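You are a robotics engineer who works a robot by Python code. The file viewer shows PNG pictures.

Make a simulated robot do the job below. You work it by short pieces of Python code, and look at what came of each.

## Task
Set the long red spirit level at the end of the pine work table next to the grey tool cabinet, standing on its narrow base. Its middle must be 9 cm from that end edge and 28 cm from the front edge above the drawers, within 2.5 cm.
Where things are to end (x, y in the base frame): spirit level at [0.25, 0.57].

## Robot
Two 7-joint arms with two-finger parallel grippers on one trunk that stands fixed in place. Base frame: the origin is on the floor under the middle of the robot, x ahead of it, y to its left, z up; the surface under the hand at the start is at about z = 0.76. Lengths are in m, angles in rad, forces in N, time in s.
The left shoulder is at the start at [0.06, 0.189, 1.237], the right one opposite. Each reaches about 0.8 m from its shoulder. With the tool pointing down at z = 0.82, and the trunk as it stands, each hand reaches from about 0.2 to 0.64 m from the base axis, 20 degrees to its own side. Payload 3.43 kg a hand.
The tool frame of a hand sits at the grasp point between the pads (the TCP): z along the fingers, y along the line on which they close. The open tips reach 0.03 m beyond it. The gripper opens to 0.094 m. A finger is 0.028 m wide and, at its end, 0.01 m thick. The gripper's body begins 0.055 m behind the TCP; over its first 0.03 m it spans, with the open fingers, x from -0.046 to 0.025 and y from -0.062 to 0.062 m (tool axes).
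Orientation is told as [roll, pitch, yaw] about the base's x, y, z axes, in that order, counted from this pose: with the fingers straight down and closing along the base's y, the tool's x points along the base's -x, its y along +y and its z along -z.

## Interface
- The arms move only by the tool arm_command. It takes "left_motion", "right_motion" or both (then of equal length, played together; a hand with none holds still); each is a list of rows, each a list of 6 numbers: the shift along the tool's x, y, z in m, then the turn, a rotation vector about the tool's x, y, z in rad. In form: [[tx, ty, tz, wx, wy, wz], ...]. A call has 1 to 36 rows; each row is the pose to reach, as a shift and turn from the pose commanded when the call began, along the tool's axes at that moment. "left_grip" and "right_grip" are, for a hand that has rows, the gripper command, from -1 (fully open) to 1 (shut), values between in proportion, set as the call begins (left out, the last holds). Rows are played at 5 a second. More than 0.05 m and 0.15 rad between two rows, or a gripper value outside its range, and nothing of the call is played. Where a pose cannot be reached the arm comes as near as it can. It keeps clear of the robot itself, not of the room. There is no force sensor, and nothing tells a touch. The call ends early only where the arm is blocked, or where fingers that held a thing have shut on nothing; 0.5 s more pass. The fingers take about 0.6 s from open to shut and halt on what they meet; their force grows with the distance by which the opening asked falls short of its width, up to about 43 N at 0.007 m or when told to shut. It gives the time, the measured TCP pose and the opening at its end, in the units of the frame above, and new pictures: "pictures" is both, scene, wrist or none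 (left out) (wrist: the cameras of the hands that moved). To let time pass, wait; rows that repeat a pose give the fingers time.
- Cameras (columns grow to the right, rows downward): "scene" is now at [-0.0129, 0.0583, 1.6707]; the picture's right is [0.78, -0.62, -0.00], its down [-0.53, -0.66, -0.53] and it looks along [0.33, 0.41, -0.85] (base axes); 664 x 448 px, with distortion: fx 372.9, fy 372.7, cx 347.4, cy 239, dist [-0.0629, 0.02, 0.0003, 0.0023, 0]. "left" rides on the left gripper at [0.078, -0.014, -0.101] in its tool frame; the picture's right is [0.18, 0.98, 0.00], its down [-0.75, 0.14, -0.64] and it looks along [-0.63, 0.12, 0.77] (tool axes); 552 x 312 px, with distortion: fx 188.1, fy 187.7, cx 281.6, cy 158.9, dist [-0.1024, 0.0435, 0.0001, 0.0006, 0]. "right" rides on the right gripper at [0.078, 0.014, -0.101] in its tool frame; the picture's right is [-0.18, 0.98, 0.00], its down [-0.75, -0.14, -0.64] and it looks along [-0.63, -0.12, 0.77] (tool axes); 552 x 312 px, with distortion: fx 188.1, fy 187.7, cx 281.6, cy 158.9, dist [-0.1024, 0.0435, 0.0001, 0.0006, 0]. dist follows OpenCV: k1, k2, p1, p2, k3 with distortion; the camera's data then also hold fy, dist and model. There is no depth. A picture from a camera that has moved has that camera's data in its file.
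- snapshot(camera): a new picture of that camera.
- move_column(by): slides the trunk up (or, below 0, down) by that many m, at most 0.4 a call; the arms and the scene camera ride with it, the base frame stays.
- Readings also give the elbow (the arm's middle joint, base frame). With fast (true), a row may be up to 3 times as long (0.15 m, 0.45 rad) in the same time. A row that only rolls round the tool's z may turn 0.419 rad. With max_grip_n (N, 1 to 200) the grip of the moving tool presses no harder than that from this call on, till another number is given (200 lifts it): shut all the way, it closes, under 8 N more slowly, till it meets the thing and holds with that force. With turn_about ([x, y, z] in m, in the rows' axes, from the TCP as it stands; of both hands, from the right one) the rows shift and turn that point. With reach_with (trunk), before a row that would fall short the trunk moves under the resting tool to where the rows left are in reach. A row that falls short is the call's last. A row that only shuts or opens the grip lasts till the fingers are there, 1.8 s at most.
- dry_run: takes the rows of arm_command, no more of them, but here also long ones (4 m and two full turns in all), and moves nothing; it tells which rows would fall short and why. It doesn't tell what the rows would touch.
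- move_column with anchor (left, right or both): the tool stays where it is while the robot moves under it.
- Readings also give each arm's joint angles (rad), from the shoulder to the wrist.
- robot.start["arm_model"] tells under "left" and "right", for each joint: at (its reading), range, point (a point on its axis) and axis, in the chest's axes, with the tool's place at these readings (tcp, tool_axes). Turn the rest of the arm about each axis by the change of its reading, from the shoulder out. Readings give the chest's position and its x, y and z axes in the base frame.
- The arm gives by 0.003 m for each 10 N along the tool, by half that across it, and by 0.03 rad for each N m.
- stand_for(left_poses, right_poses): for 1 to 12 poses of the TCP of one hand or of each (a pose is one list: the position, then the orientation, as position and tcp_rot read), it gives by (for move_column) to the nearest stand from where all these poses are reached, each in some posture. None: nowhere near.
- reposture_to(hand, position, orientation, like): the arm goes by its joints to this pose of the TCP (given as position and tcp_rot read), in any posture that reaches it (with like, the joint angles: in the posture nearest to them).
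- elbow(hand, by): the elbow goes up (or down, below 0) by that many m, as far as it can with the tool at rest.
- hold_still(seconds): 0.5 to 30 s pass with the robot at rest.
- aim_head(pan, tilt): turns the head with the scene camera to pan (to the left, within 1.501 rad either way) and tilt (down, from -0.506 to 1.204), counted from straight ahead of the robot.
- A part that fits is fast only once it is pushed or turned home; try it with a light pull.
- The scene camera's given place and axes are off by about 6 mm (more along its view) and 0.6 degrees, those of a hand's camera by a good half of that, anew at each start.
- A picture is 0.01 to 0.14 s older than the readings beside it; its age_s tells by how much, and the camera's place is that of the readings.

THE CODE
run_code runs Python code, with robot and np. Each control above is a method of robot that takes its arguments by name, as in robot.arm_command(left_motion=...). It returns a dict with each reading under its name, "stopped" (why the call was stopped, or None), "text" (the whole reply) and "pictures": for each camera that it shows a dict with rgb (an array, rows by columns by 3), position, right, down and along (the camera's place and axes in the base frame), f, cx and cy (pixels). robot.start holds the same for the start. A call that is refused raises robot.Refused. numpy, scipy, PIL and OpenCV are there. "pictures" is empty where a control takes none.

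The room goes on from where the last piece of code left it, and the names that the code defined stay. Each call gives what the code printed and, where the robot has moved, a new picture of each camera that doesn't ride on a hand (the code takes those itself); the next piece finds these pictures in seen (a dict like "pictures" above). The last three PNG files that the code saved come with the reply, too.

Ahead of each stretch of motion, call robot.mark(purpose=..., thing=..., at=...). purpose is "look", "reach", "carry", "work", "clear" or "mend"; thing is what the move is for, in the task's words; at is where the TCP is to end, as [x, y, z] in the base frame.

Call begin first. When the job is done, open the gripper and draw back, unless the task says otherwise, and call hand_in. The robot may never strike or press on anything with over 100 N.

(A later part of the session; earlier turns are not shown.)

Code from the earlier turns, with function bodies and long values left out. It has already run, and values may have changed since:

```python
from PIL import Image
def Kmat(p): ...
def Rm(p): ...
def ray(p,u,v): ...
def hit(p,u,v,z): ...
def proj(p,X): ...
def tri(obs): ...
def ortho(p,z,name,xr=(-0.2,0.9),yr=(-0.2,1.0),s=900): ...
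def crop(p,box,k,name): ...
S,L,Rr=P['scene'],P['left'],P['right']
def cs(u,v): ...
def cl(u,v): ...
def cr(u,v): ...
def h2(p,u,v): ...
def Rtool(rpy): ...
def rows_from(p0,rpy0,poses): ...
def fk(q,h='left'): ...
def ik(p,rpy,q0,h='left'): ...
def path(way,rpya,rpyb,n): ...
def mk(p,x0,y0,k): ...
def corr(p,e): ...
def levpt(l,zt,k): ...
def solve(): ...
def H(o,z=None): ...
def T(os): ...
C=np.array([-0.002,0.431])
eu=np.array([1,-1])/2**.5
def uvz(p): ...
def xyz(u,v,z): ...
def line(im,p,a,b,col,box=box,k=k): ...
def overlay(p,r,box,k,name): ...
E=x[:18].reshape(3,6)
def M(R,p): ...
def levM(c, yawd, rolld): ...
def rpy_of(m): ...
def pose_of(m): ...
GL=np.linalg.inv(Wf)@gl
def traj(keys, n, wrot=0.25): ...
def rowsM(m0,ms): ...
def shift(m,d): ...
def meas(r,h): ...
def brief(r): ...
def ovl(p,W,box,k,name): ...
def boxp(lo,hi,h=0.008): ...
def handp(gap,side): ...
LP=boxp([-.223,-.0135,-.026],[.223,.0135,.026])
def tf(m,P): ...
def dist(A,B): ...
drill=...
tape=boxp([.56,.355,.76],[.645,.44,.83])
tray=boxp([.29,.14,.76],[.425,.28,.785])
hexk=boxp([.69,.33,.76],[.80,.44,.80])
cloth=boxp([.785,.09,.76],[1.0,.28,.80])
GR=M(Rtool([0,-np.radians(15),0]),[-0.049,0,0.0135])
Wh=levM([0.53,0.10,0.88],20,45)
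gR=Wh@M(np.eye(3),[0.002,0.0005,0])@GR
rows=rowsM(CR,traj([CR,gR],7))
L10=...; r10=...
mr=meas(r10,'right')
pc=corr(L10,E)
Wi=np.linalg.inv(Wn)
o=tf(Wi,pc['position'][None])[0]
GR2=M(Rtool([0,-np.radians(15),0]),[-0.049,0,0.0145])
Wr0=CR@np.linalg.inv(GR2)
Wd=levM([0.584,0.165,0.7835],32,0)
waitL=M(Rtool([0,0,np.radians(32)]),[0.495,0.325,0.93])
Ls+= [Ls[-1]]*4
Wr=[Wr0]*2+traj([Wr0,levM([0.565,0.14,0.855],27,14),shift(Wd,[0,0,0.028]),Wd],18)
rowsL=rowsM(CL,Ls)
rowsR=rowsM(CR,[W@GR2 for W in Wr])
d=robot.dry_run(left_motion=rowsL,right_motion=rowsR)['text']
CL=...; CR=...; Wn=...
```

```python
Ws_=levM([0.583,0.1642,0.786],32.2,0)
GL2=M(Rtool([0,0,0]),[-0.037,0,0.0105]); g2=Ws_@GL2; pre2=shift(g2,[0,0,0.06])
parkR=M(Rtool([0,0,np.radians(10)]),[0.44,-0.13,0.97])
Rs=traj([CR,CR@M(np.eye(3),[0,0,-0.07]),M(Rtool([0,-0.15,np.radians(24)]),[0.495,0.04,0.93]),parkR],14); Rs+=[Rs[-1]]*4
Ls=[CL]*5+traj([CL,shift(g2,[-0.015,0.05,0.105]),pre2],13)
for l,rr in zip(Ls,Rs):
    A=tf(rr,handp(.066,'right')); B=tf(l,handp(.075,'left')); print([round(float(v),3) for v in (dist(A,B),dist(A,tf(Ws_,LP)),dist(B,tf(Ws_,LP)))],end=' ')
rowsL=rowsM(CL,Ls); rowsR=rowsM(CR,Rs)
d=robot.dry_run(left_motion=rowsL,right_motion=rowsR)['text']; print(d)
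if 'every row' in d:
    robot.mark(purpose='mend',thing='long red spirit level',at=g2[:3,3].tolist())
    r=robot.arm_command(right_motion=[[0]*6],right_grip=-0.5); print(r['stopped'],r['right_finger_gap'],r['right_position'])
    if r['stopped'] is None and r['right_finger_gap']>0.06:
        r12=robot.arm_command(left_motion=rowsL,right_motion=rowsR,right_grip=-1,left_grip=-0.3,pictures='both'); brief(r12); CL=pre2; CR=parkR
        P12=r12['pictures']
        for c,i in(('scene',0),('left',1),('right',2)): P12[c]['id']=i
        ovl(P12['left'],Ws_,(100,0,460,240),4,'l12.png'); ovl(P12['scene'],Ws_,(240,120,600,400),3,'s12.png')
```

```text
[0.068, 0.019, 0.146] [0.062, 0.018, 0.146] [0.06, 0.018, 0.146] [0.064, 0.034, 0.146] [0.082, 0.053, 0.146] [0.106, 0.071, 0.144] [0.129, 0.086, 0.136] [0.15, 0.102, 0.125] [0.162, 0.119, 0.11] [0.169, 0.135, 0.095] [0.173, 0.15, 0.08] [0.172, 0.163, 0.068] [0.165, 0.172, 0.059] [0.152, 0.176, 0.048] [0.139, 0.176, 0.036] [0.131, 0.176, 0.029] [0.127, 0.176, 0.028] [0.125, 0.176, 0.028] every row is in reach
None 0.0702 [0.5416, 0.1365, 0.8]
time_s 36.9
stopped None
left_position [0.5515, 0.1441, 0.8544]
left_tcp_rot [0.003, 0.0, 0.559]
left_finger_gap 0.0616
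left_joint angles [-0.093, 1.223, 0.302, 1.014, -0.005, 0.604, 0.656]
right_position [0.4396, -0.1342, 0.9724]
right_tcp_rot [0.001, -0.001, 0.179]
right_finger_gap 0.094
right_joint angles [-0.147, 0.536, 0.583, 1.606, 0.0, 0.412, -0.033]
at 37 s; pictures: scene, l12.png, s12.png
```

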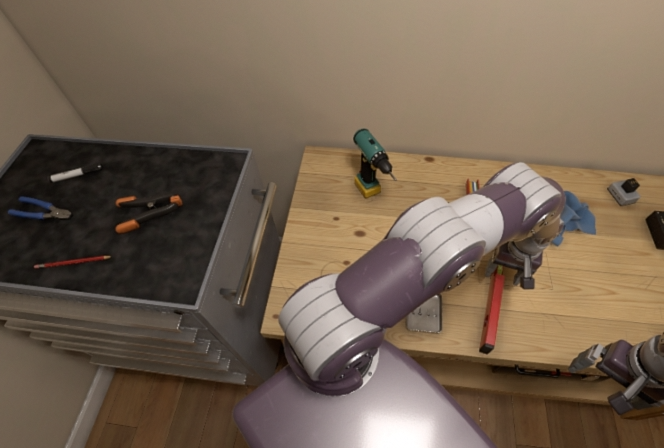

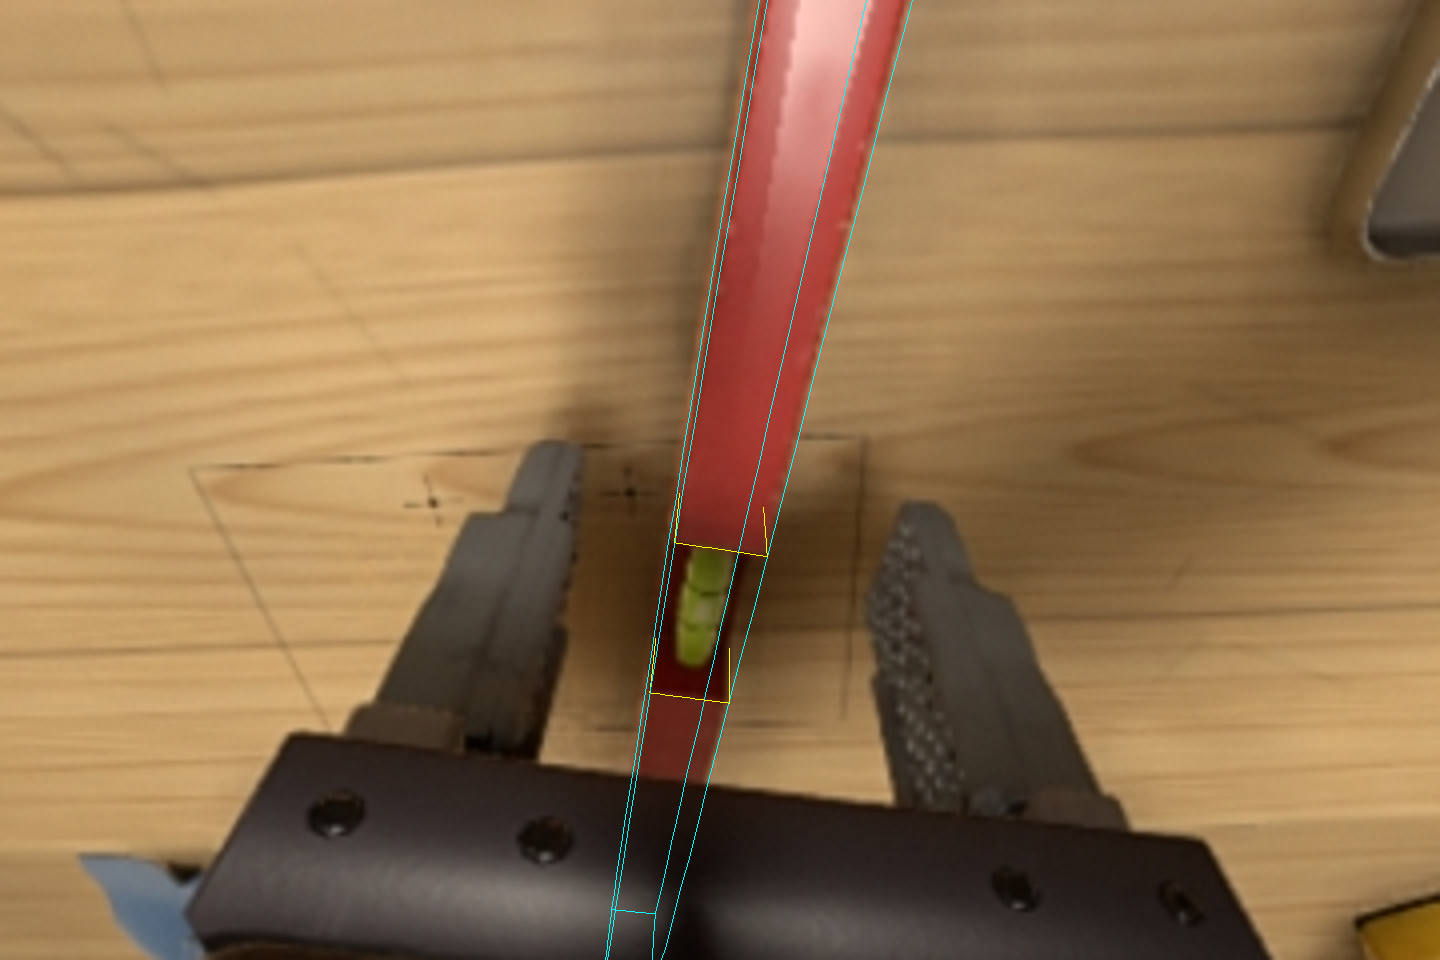

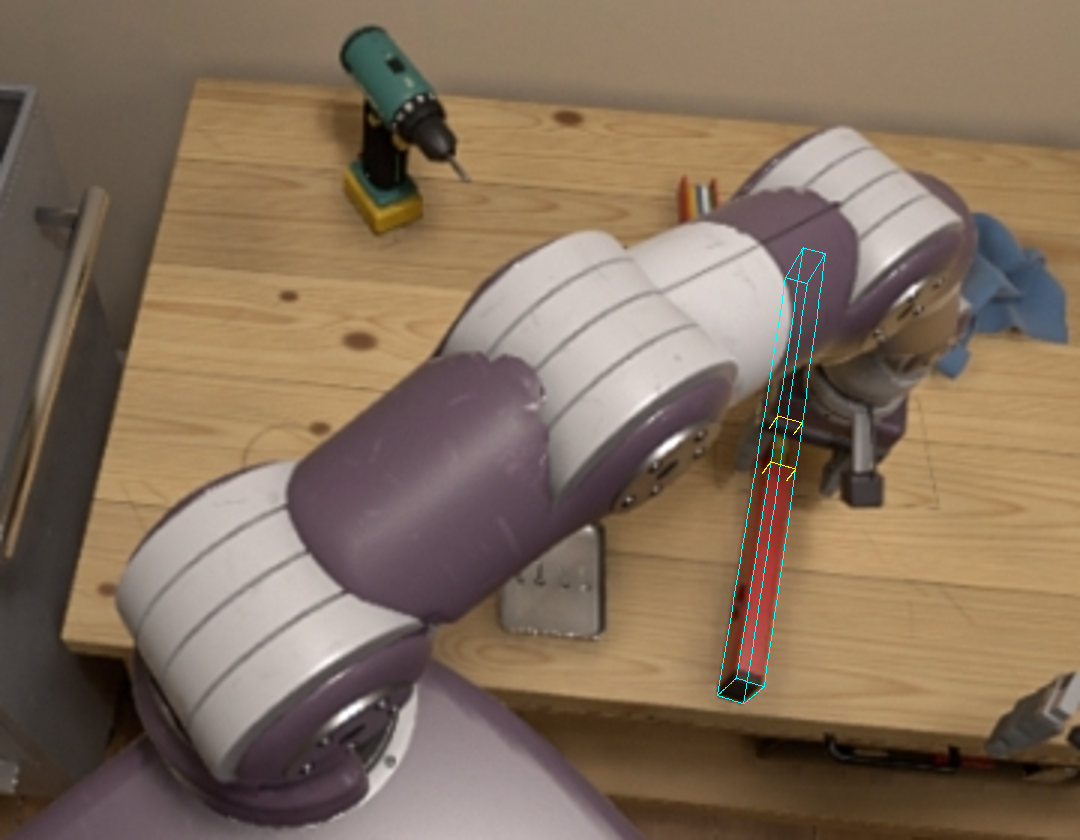

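```python
robot.mark(purpose='mend',thing='long red spirit level',at=g2[:3,3].tolist())
r=robot.arm_command(left_motion=rowsM(CL,traj([CL,g2],5))); CL=g2; print(r['stopped'],r['left_position'],g2[:3,3])
if r['stopped'] is None and np.linalg.norm(np.array(r['left_position'])-g2[:3,3])<0.004:
    r13=robot.arm_command(left_motion=[[0]*6],left_grip=1,pictures='wrist'); brief(r13)
    L13=r13['pictures']['left']; L13['id']=1; ovl(L13,Ws_,(100,0,460,240),3,'l13.png')
Wt=levM([0.255,0.567,0.786],45,0)
keys=[Ws_,levM([.576,.167,.828],31,0),levM([.46,.22,.882],21,0),levM([.33,.315,.892],19,0),levM([.25,.415,.868],31,0),levM([.243,.53,.835],43,0),shift(Wt,[0,0,0.018])]
Wc=traj(keys,32)
for W in Wc:
    A=np.vstack([tf(W,LP),tf(W@GL2,handp(.027,'left'))])
    print(W[:3,3].round(3),'near',tf(W,np.array([[-.223,0,0]]))[0].round(3),[round(float(dist(A,o)),3) for o in(drill,tape,tray,hexk,tf(CR,handp(.094,'right')))],'min u',round(((A[:,:2]-C)@eu).min(),3))
rowsC=rowsM(CL,[W@GL2 for W in Wc]); print(robot.dry_run(left_motion=rowsC)['text'])
```

```text
None [0.5527, 0.1443, 0.7942] [0.5517 0.1445 0.7965]
time_s 38.8
stopped None
left_position [0.5523, 0.1442, 0.7942]
left_tcp_rot [0.003, 0.002, 0.559]
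left_finger_gap 0.0265
left_joint angles [-0.093, 1.44, 0.255, 0.846, -0.003, 0.604, 0.656]
right_position [0.4396, -0.1341, 0.9724]
right_tcp_rot [0.001, -0.001, 0.179]
right_finger_gap 0.094
right_joint angles [-0.147, 0.536, 0.583, 1.606, 0.0, 0.412, -0.035]
[0.583 0.164 0.788] near [0.394 0.045 0.788] [0.267, 0.115, 0.05, 0.036, 0.133] min u 0.525
[0.583 0.164 0.794] near [0.394 0.046 0.794] [0.267, 0.115, 0.05, 0.036, 0.133] min u 0.525
[0.582 0.165 0.803] near [0.392 0.047 0.803] [0.266, 0.115, 0.049, 0.036, 0.134] min u 0.524
[0.58  0.165 0.815] near [0.39  0.049 0.815] [0.265, 0.114, 0.046, 0.037, 0.134] min u 0.521
[0.575 0.167 0.829] near [0.384 0.053 0.829] [0.262, 0.112, 0.044, 0.037, 0.136] min u 0.516
[0.565 0.171 0.842] near [0.371 0.061 0.842] [0.256, 0.107, 0.042, 0.04, 0.139] min u 0.505
[0.55  0.178 0.853] near [0.353 0.073 0.853] [0.247, 0.099, 0.044, 0.045, 0.148] min u 0.489
[0.532 0.185 0.862] near [0.332 0.087 0.862] [0.237, 0.089, 0.051, 0.05, 0.16] min u 0.467
[0.512 0.194 0.87 ] near [0.309 0.103 0.87 ] [0.227, 0.08, 0.059, 0.054, 0.168] min u 0.439
[0.49  0.205 0.876] near [0.284 0.119 0.876] [0.216, 0.069, 0.065, 0.057, 0.18] min u 0.41
[0.466 0.217 0.881] near [0.258 0.136 0.881] [0.205, 0.056, 0.07, 0.062, 0.198] min u 0.38
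[0.44  0.231 0.884] near [0.232 0.153 0.884] [0.196, 0.043, 0.073, 0.074, 0.217] min u 0.349
[0.415 0.248 0.887] near [0.205 0.172 0.887] [0.181, 0.036, 0.076, 0.088, 0.238] min u 0.318
[0.39  0.265 0.889] near [0.179 0.191 0.889] [0.157, 0.033, 0.078, 0.107, 0.26] min u 0.286
[0.364 0.285 0.891] near [0.154 0.211 0.891] [0.132, 0.035, 0.08, 0.128, 0.285] min u 0.253
[0.34  0.305 0.892] near [0.129 0.233 0.892] [0.105, 0.036, 0.081, 0.15, 0.312] min u 0.221
[0.317 0.327 0.891] near [0.107 0.253 0.891] [0.076, 0.045, 0.083, 0.171, 0.34] min u 0.191
[0.295 0.348 0.888] near [0.087 0.266 0.888] [0.045, 0.061, 0.089, 0.193, 0.365] min u 0.167
[0.275 0.368 0.882] near [0.072 0.276 0.882] [0.026, 0.08, 0.096, 0.213, 0.388] min u 0.149
[0.26  0.389 0.876] near [0.062 0.286 0.876] [0.022, 0.106, 0.108, 0.235, 0.41] min u 0.134
[0.251 0.412 0.869] near [0.059 0.298 0.869] [0.02, 0.134, 0.123, 0.255, 0.431] min u 0.114
[0.248 0.436 0.863] near [0.062 0.313 0.863] [0.029, 0.16, 0.138, 0.274, 0.452] min u 0.097
[0.246 0.459 0.858] near [0.066 0.328 0.858] [0.038, 0.188, 0.153, 0.294, 0.472] min u 0.082
[0.244 0.481 0.852] near [0.07  0.342 0.852] [0.046, 0.215, 0.169, 0.314, 0.491] min u 0.068
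[0.244 0.501 0.846] near [0.074 0.356 0.846] [0.053, 0.239, 0.184, 0.333, 0.51] min u 0.055
[0.243 0.52  0.84 ] near [0.078 0.37  0.84 ] [0.058, 0.258, 0.197, 0.35, 0.526] min u 0.043
[0.243 0.535 0.832] near [0.081 0.382 0.832] [0.06, 0.273, 0.205, 0.364, 0.541] min u 0.034
[0.246 0.547 0.823] near [0.086 0.392 0.823] [0.059, 0.278, 0.209, 0.373, 0.552] min u 0.028
[0.25  0.556 0.815] near [0.091 0.399 0.815] [0.057, 0.275, 0.211, 0.378, 0.559] min u 0.025
[0.253 0.562 0.809] near [0.094 0.405 0.809] [0.055, 0.273, 0.213, 0.381, 0.563] min u 0.023
[0.254 0.566 0.805] near [0.097 0.408 0.805] [0.055, 0.272, 0.214, 0.383, 0.566] min u 0.022
[0.255 0.567 0.804] near [0.097 0.409 0.804] [0.055, 0.271, 0.214, 0.384, 0.567] min u 0.022
every row is in reach
at 39 s; pictures: scene, l13.png
```

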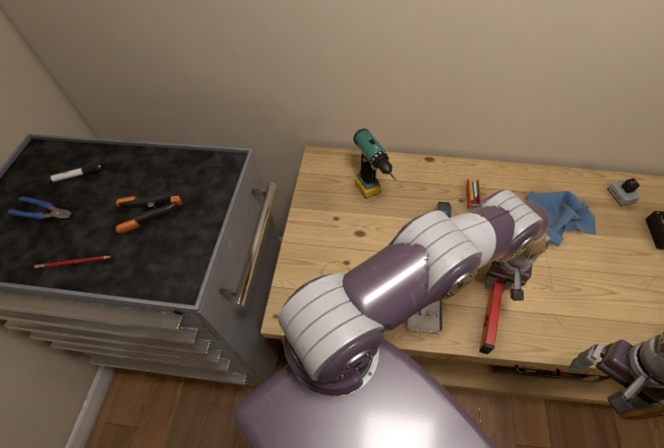

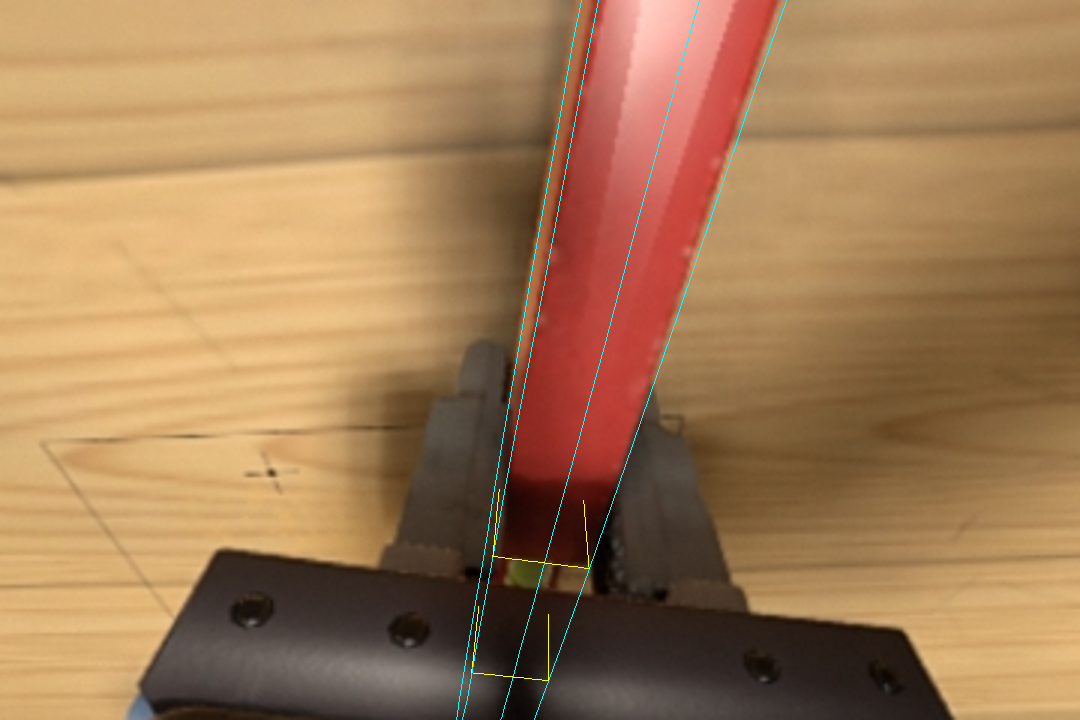

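```python
Wt=levM([0.255,0.567,0.784],45,0)
keys=[Ws_,levM([.576,.167,.828],31,0),levM([.46,.22,.882],21,0),levM([.33,.305,.889],17,0),levM([.243,.41,.855],27,0),levM([.243,.53,.832],42.5,0),shift(Wt,[0,0,0.02]),Wt]
Wc=traj(keys,36)
cl_=np.array([[dist(np.vstack([tf(W,LP),tf(W@GL2,handp(.027,'left'))]),o) for o in(drill,tape,tray,hexk)] for W in Wc]); print(cl_.min(0))
print(np.array([W[:3,3] for W in Wc[-8:]])); print(min(np.linalg.norm(tf(W,np.array([[-.223,0,0]]))[0,:2]) for W in Wc))
rowsC=rowsM(CL,[W@GL2 for W in Wc]); d=robot.dry_run(left_motion=rowsC)['text']; print(d)
if 'every row' in d and cl_.min()>0.03:
    robot.mark(purpose='carry',thing='long red spirit level',at=(Wt@GL2)[:3,3].tolist())
    r14=robot.arm_command(left_motion=rowsC,pictures='wrist'); brief(r14); CL=Wt@GL2; print(CL[:3,3])
    L14=r14['pictures']['left']; L14['id']=1; ovl(L14,shift(Wt,[0,0,.002]),(0,0,552,312),3,'l14.png')
```

```text
[0.0346 0.0322 0.0424 0.0357]
[[0.243  0.5309 0.8317]
 [0.2463 0.5461 0.8251]
 [0.251  0.5582 0.8175]
 [0.2545 0.5661 0.8083]
 [0.255  0.567  0.798 ]
 [0.255  0.567  0.7904]
 [0.255  0.567  0.7856]
 [0.255  0.567  0.784 ]]
0.2596336826118137
every row is in reach
time_s 46.2
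stopped None
left_position [0.2289, 0.5397, 0.7943]
left_tcp_rot [0.002, 0.004, 0.789]
left_finger_gap 0.0265
left_joint angles [1.124, 1.157, 0.48, 1.307, -0.009, 0.197, -0.326]
right_position [0.4393, -0.1324, 0.9727]
right_tcp_rot [0.001, -0.001, 0.179]
right_finger_gap 0.094
right_joint angles [-0.143, 0.527, 0.623, 1.571, 0.003, 0.415, -0.038]
[0.2288 0.5408 0.7945]
at 46 s; pictures: scene, l14.png
```

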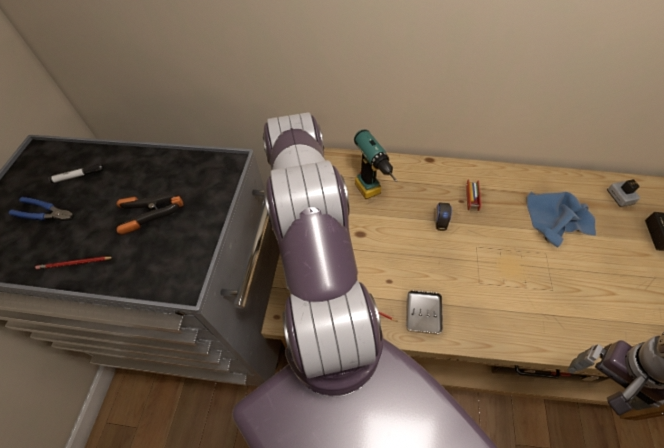

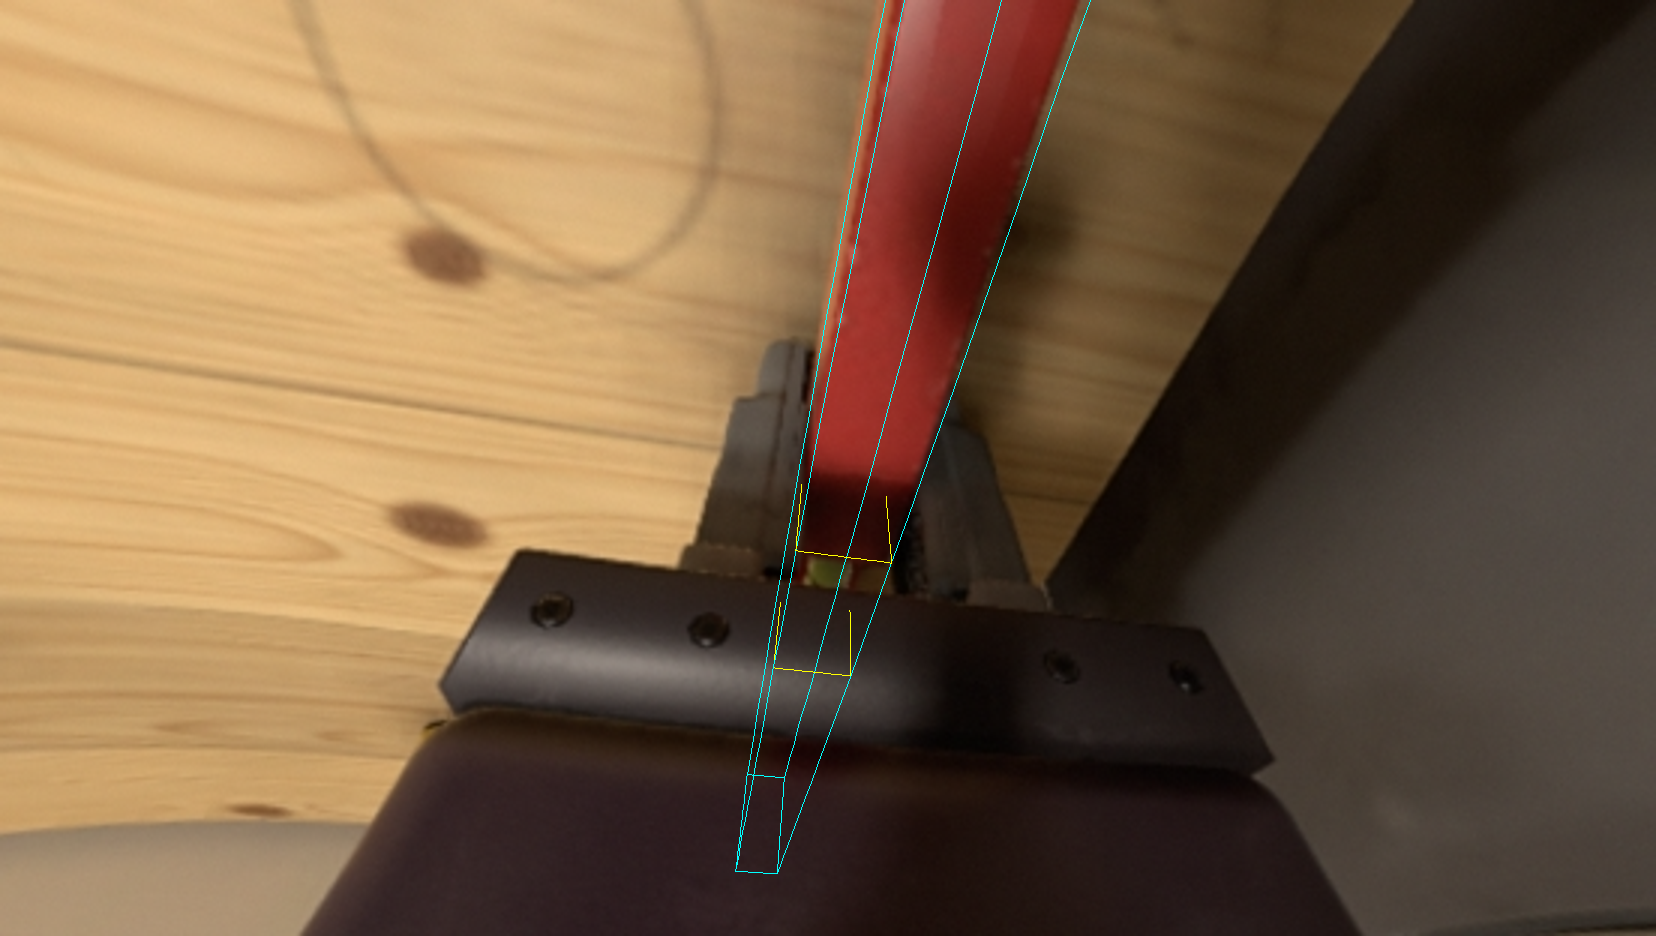

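```python
print('end edge u',[uvz(H((L14,u/3,v/3)))[:2] for u,v in((1413,2),(1047,582))])
endL=M(Rtool([0,0,np.radians(45)]),[0.35,0.29,1.0])
Ls=traj([CL,shift(CL,[0,0,0.085]),shift(CL,[0.05,-0.11,0.175]),endL],14)
print(min(dist(tf(l,handp(.094,'left')),drill) for l in Ls))
rows=rowsM(CL,Ls); d=robot.dry_run(left_motion=rows)['text']; print(d)
if 'every row' in d:
    robot.mark(purpose='clear',thing='long red spirit level',at=endL[:3,3].tolist())
    r=robot.arm_command(left_motion=[[0]*6],left_grip=-0.5); print(r['stopped'],r['left_finger_gap'],r['left_position'])
    if r['left_finger_gap']>0.06:
        r15=robot.arm_command(left_motion=rows,left_grip=-1,pictures='both'); brief(r15); CL=endL
        P15=r15['pictures']; P15['left']['id']=1; P15['scene']['id']=0
        Wfin=shift(Wt,[0,0,.002])
        ovl(P15['left'],Wfin,(0,0,552,312),3,'l15.png'); ovl(P15['scene'],Wfin,(240,120,420,350),5,'s15.png')
        Image.fromarray(np.vstack([S['rgb'],P15['scene']['rgb']])).save('cmp.png')
```

```text
end edge u [array([-0.0025,  0.139 ]), array([-0.0036,  0.3107])]
0.14538886422340194
every row is in reach
None 0.0701 [0.2287, 0.5393, 0.7939]
time_s 50.2
stopped None
left_position [0.3507, 0.2901, 0.9982]
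left_tcp_rot [0.007, 0.0, 0.789]
left_finger_gap 0.0943
left_joint angles [0.332, 0.365, 0.555, 1.969, -0.019, 0.253, 0.475]
right_position [0.439, -0.1331, 0.972]
right_tcp_rot [0.001, -0.001, 0.179]
right_finger_gap 0.094
right_joint angles [-0.147, 0.527, 0.625, 1.571, 0.0, 0.415, -0.035]
at 50 s; pictures: scene, l15.png, s15.png, cmp.png
```

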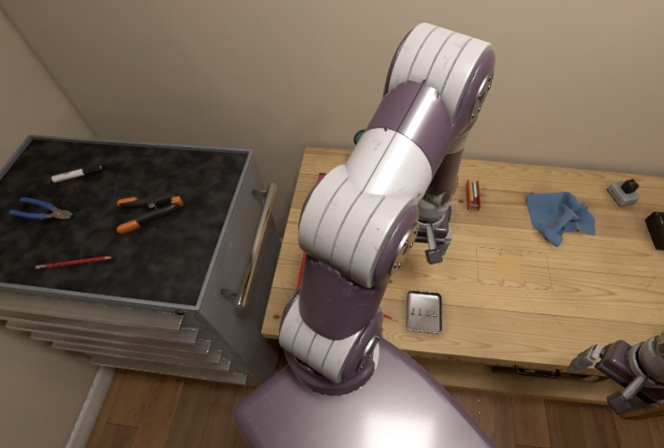

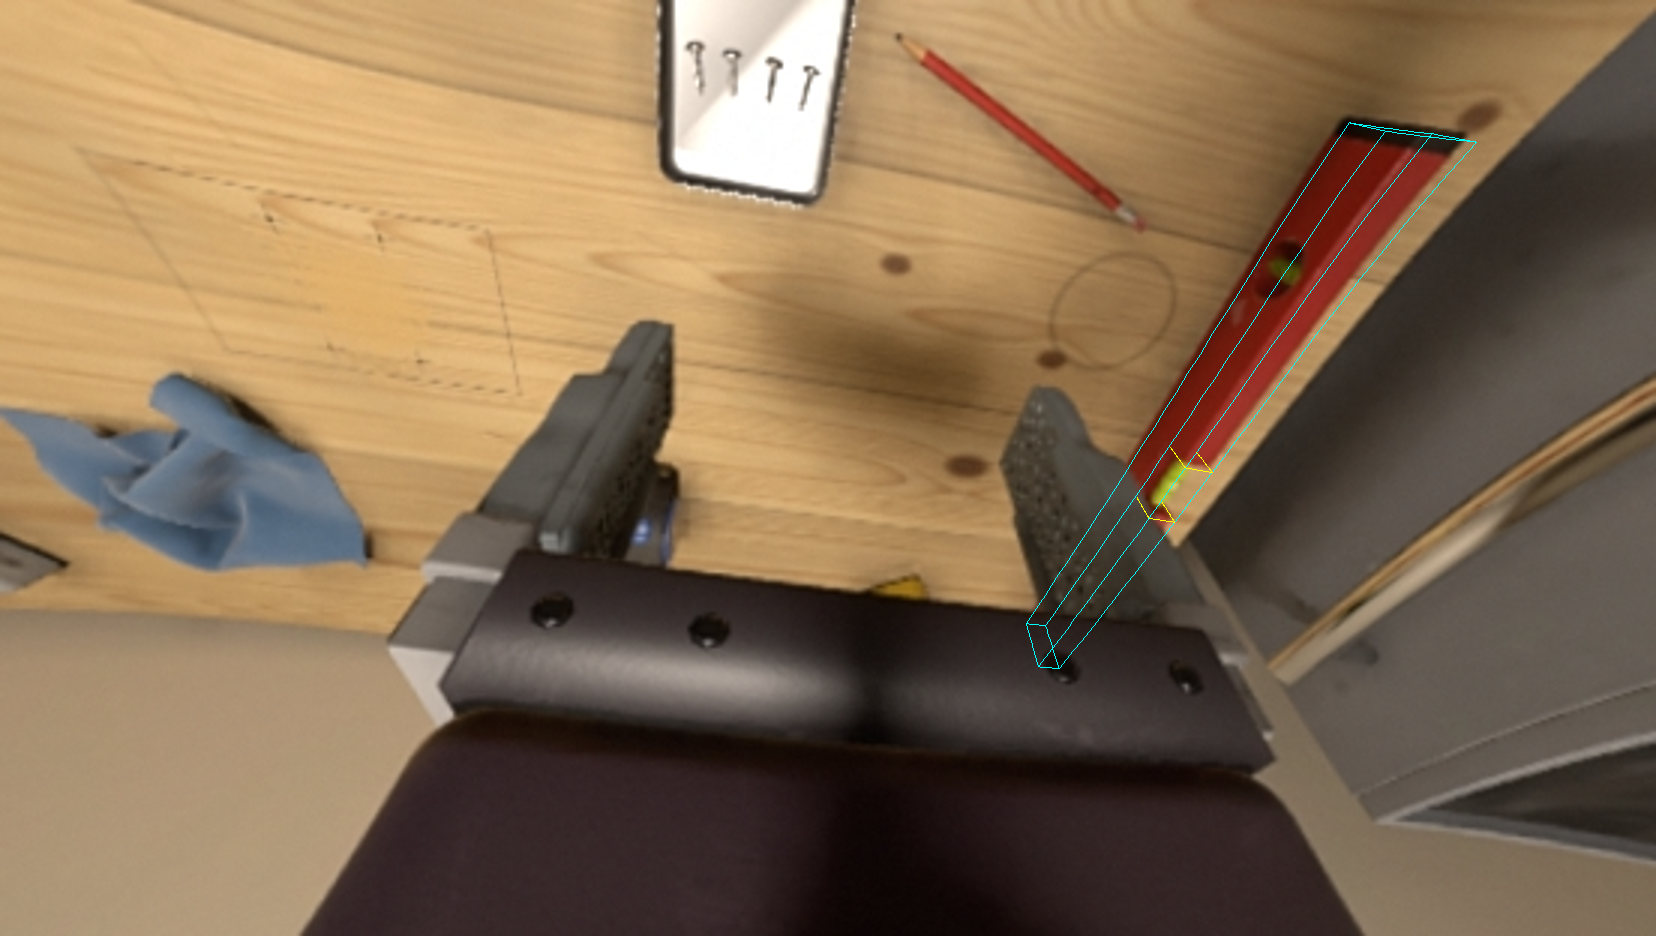

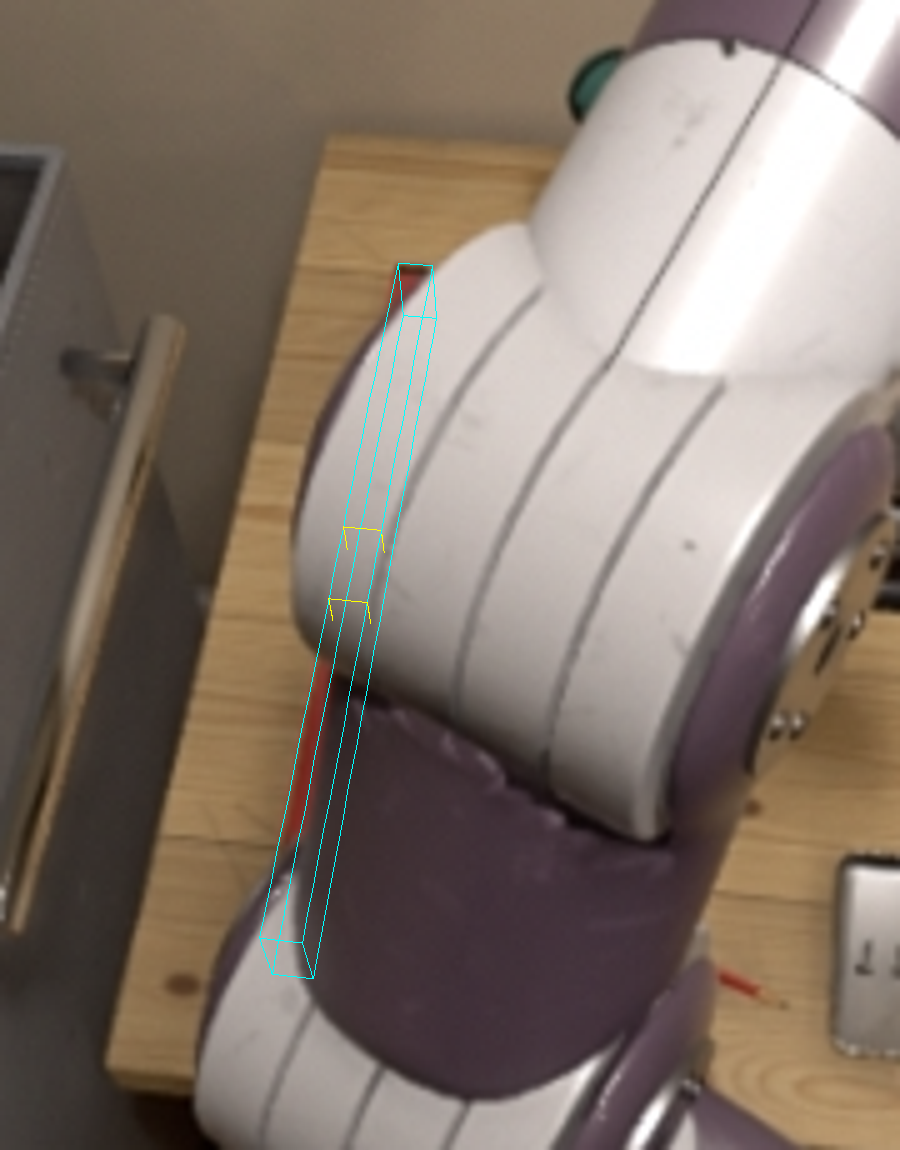

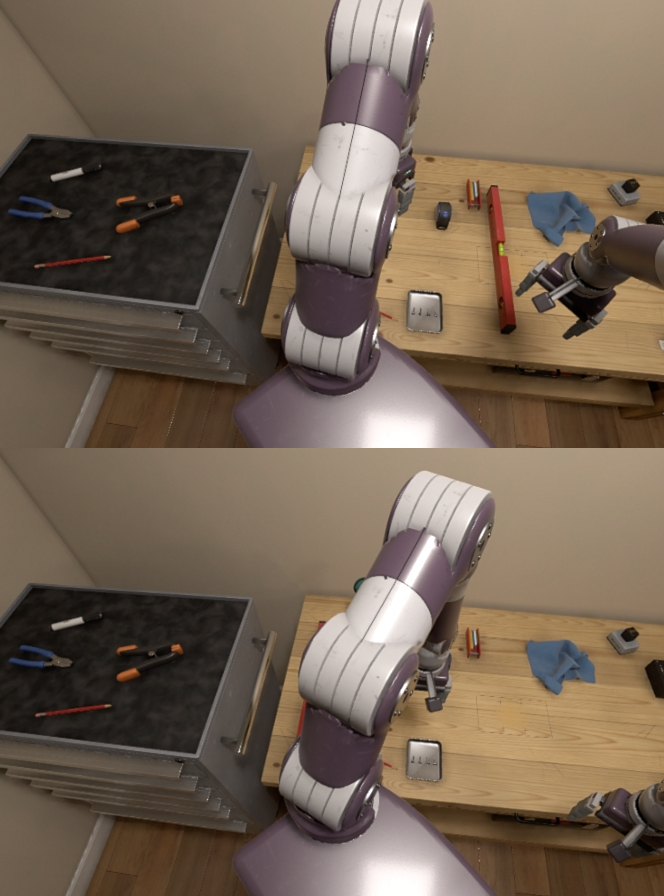

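Request:
hand_in()

```text
Handed in.
```

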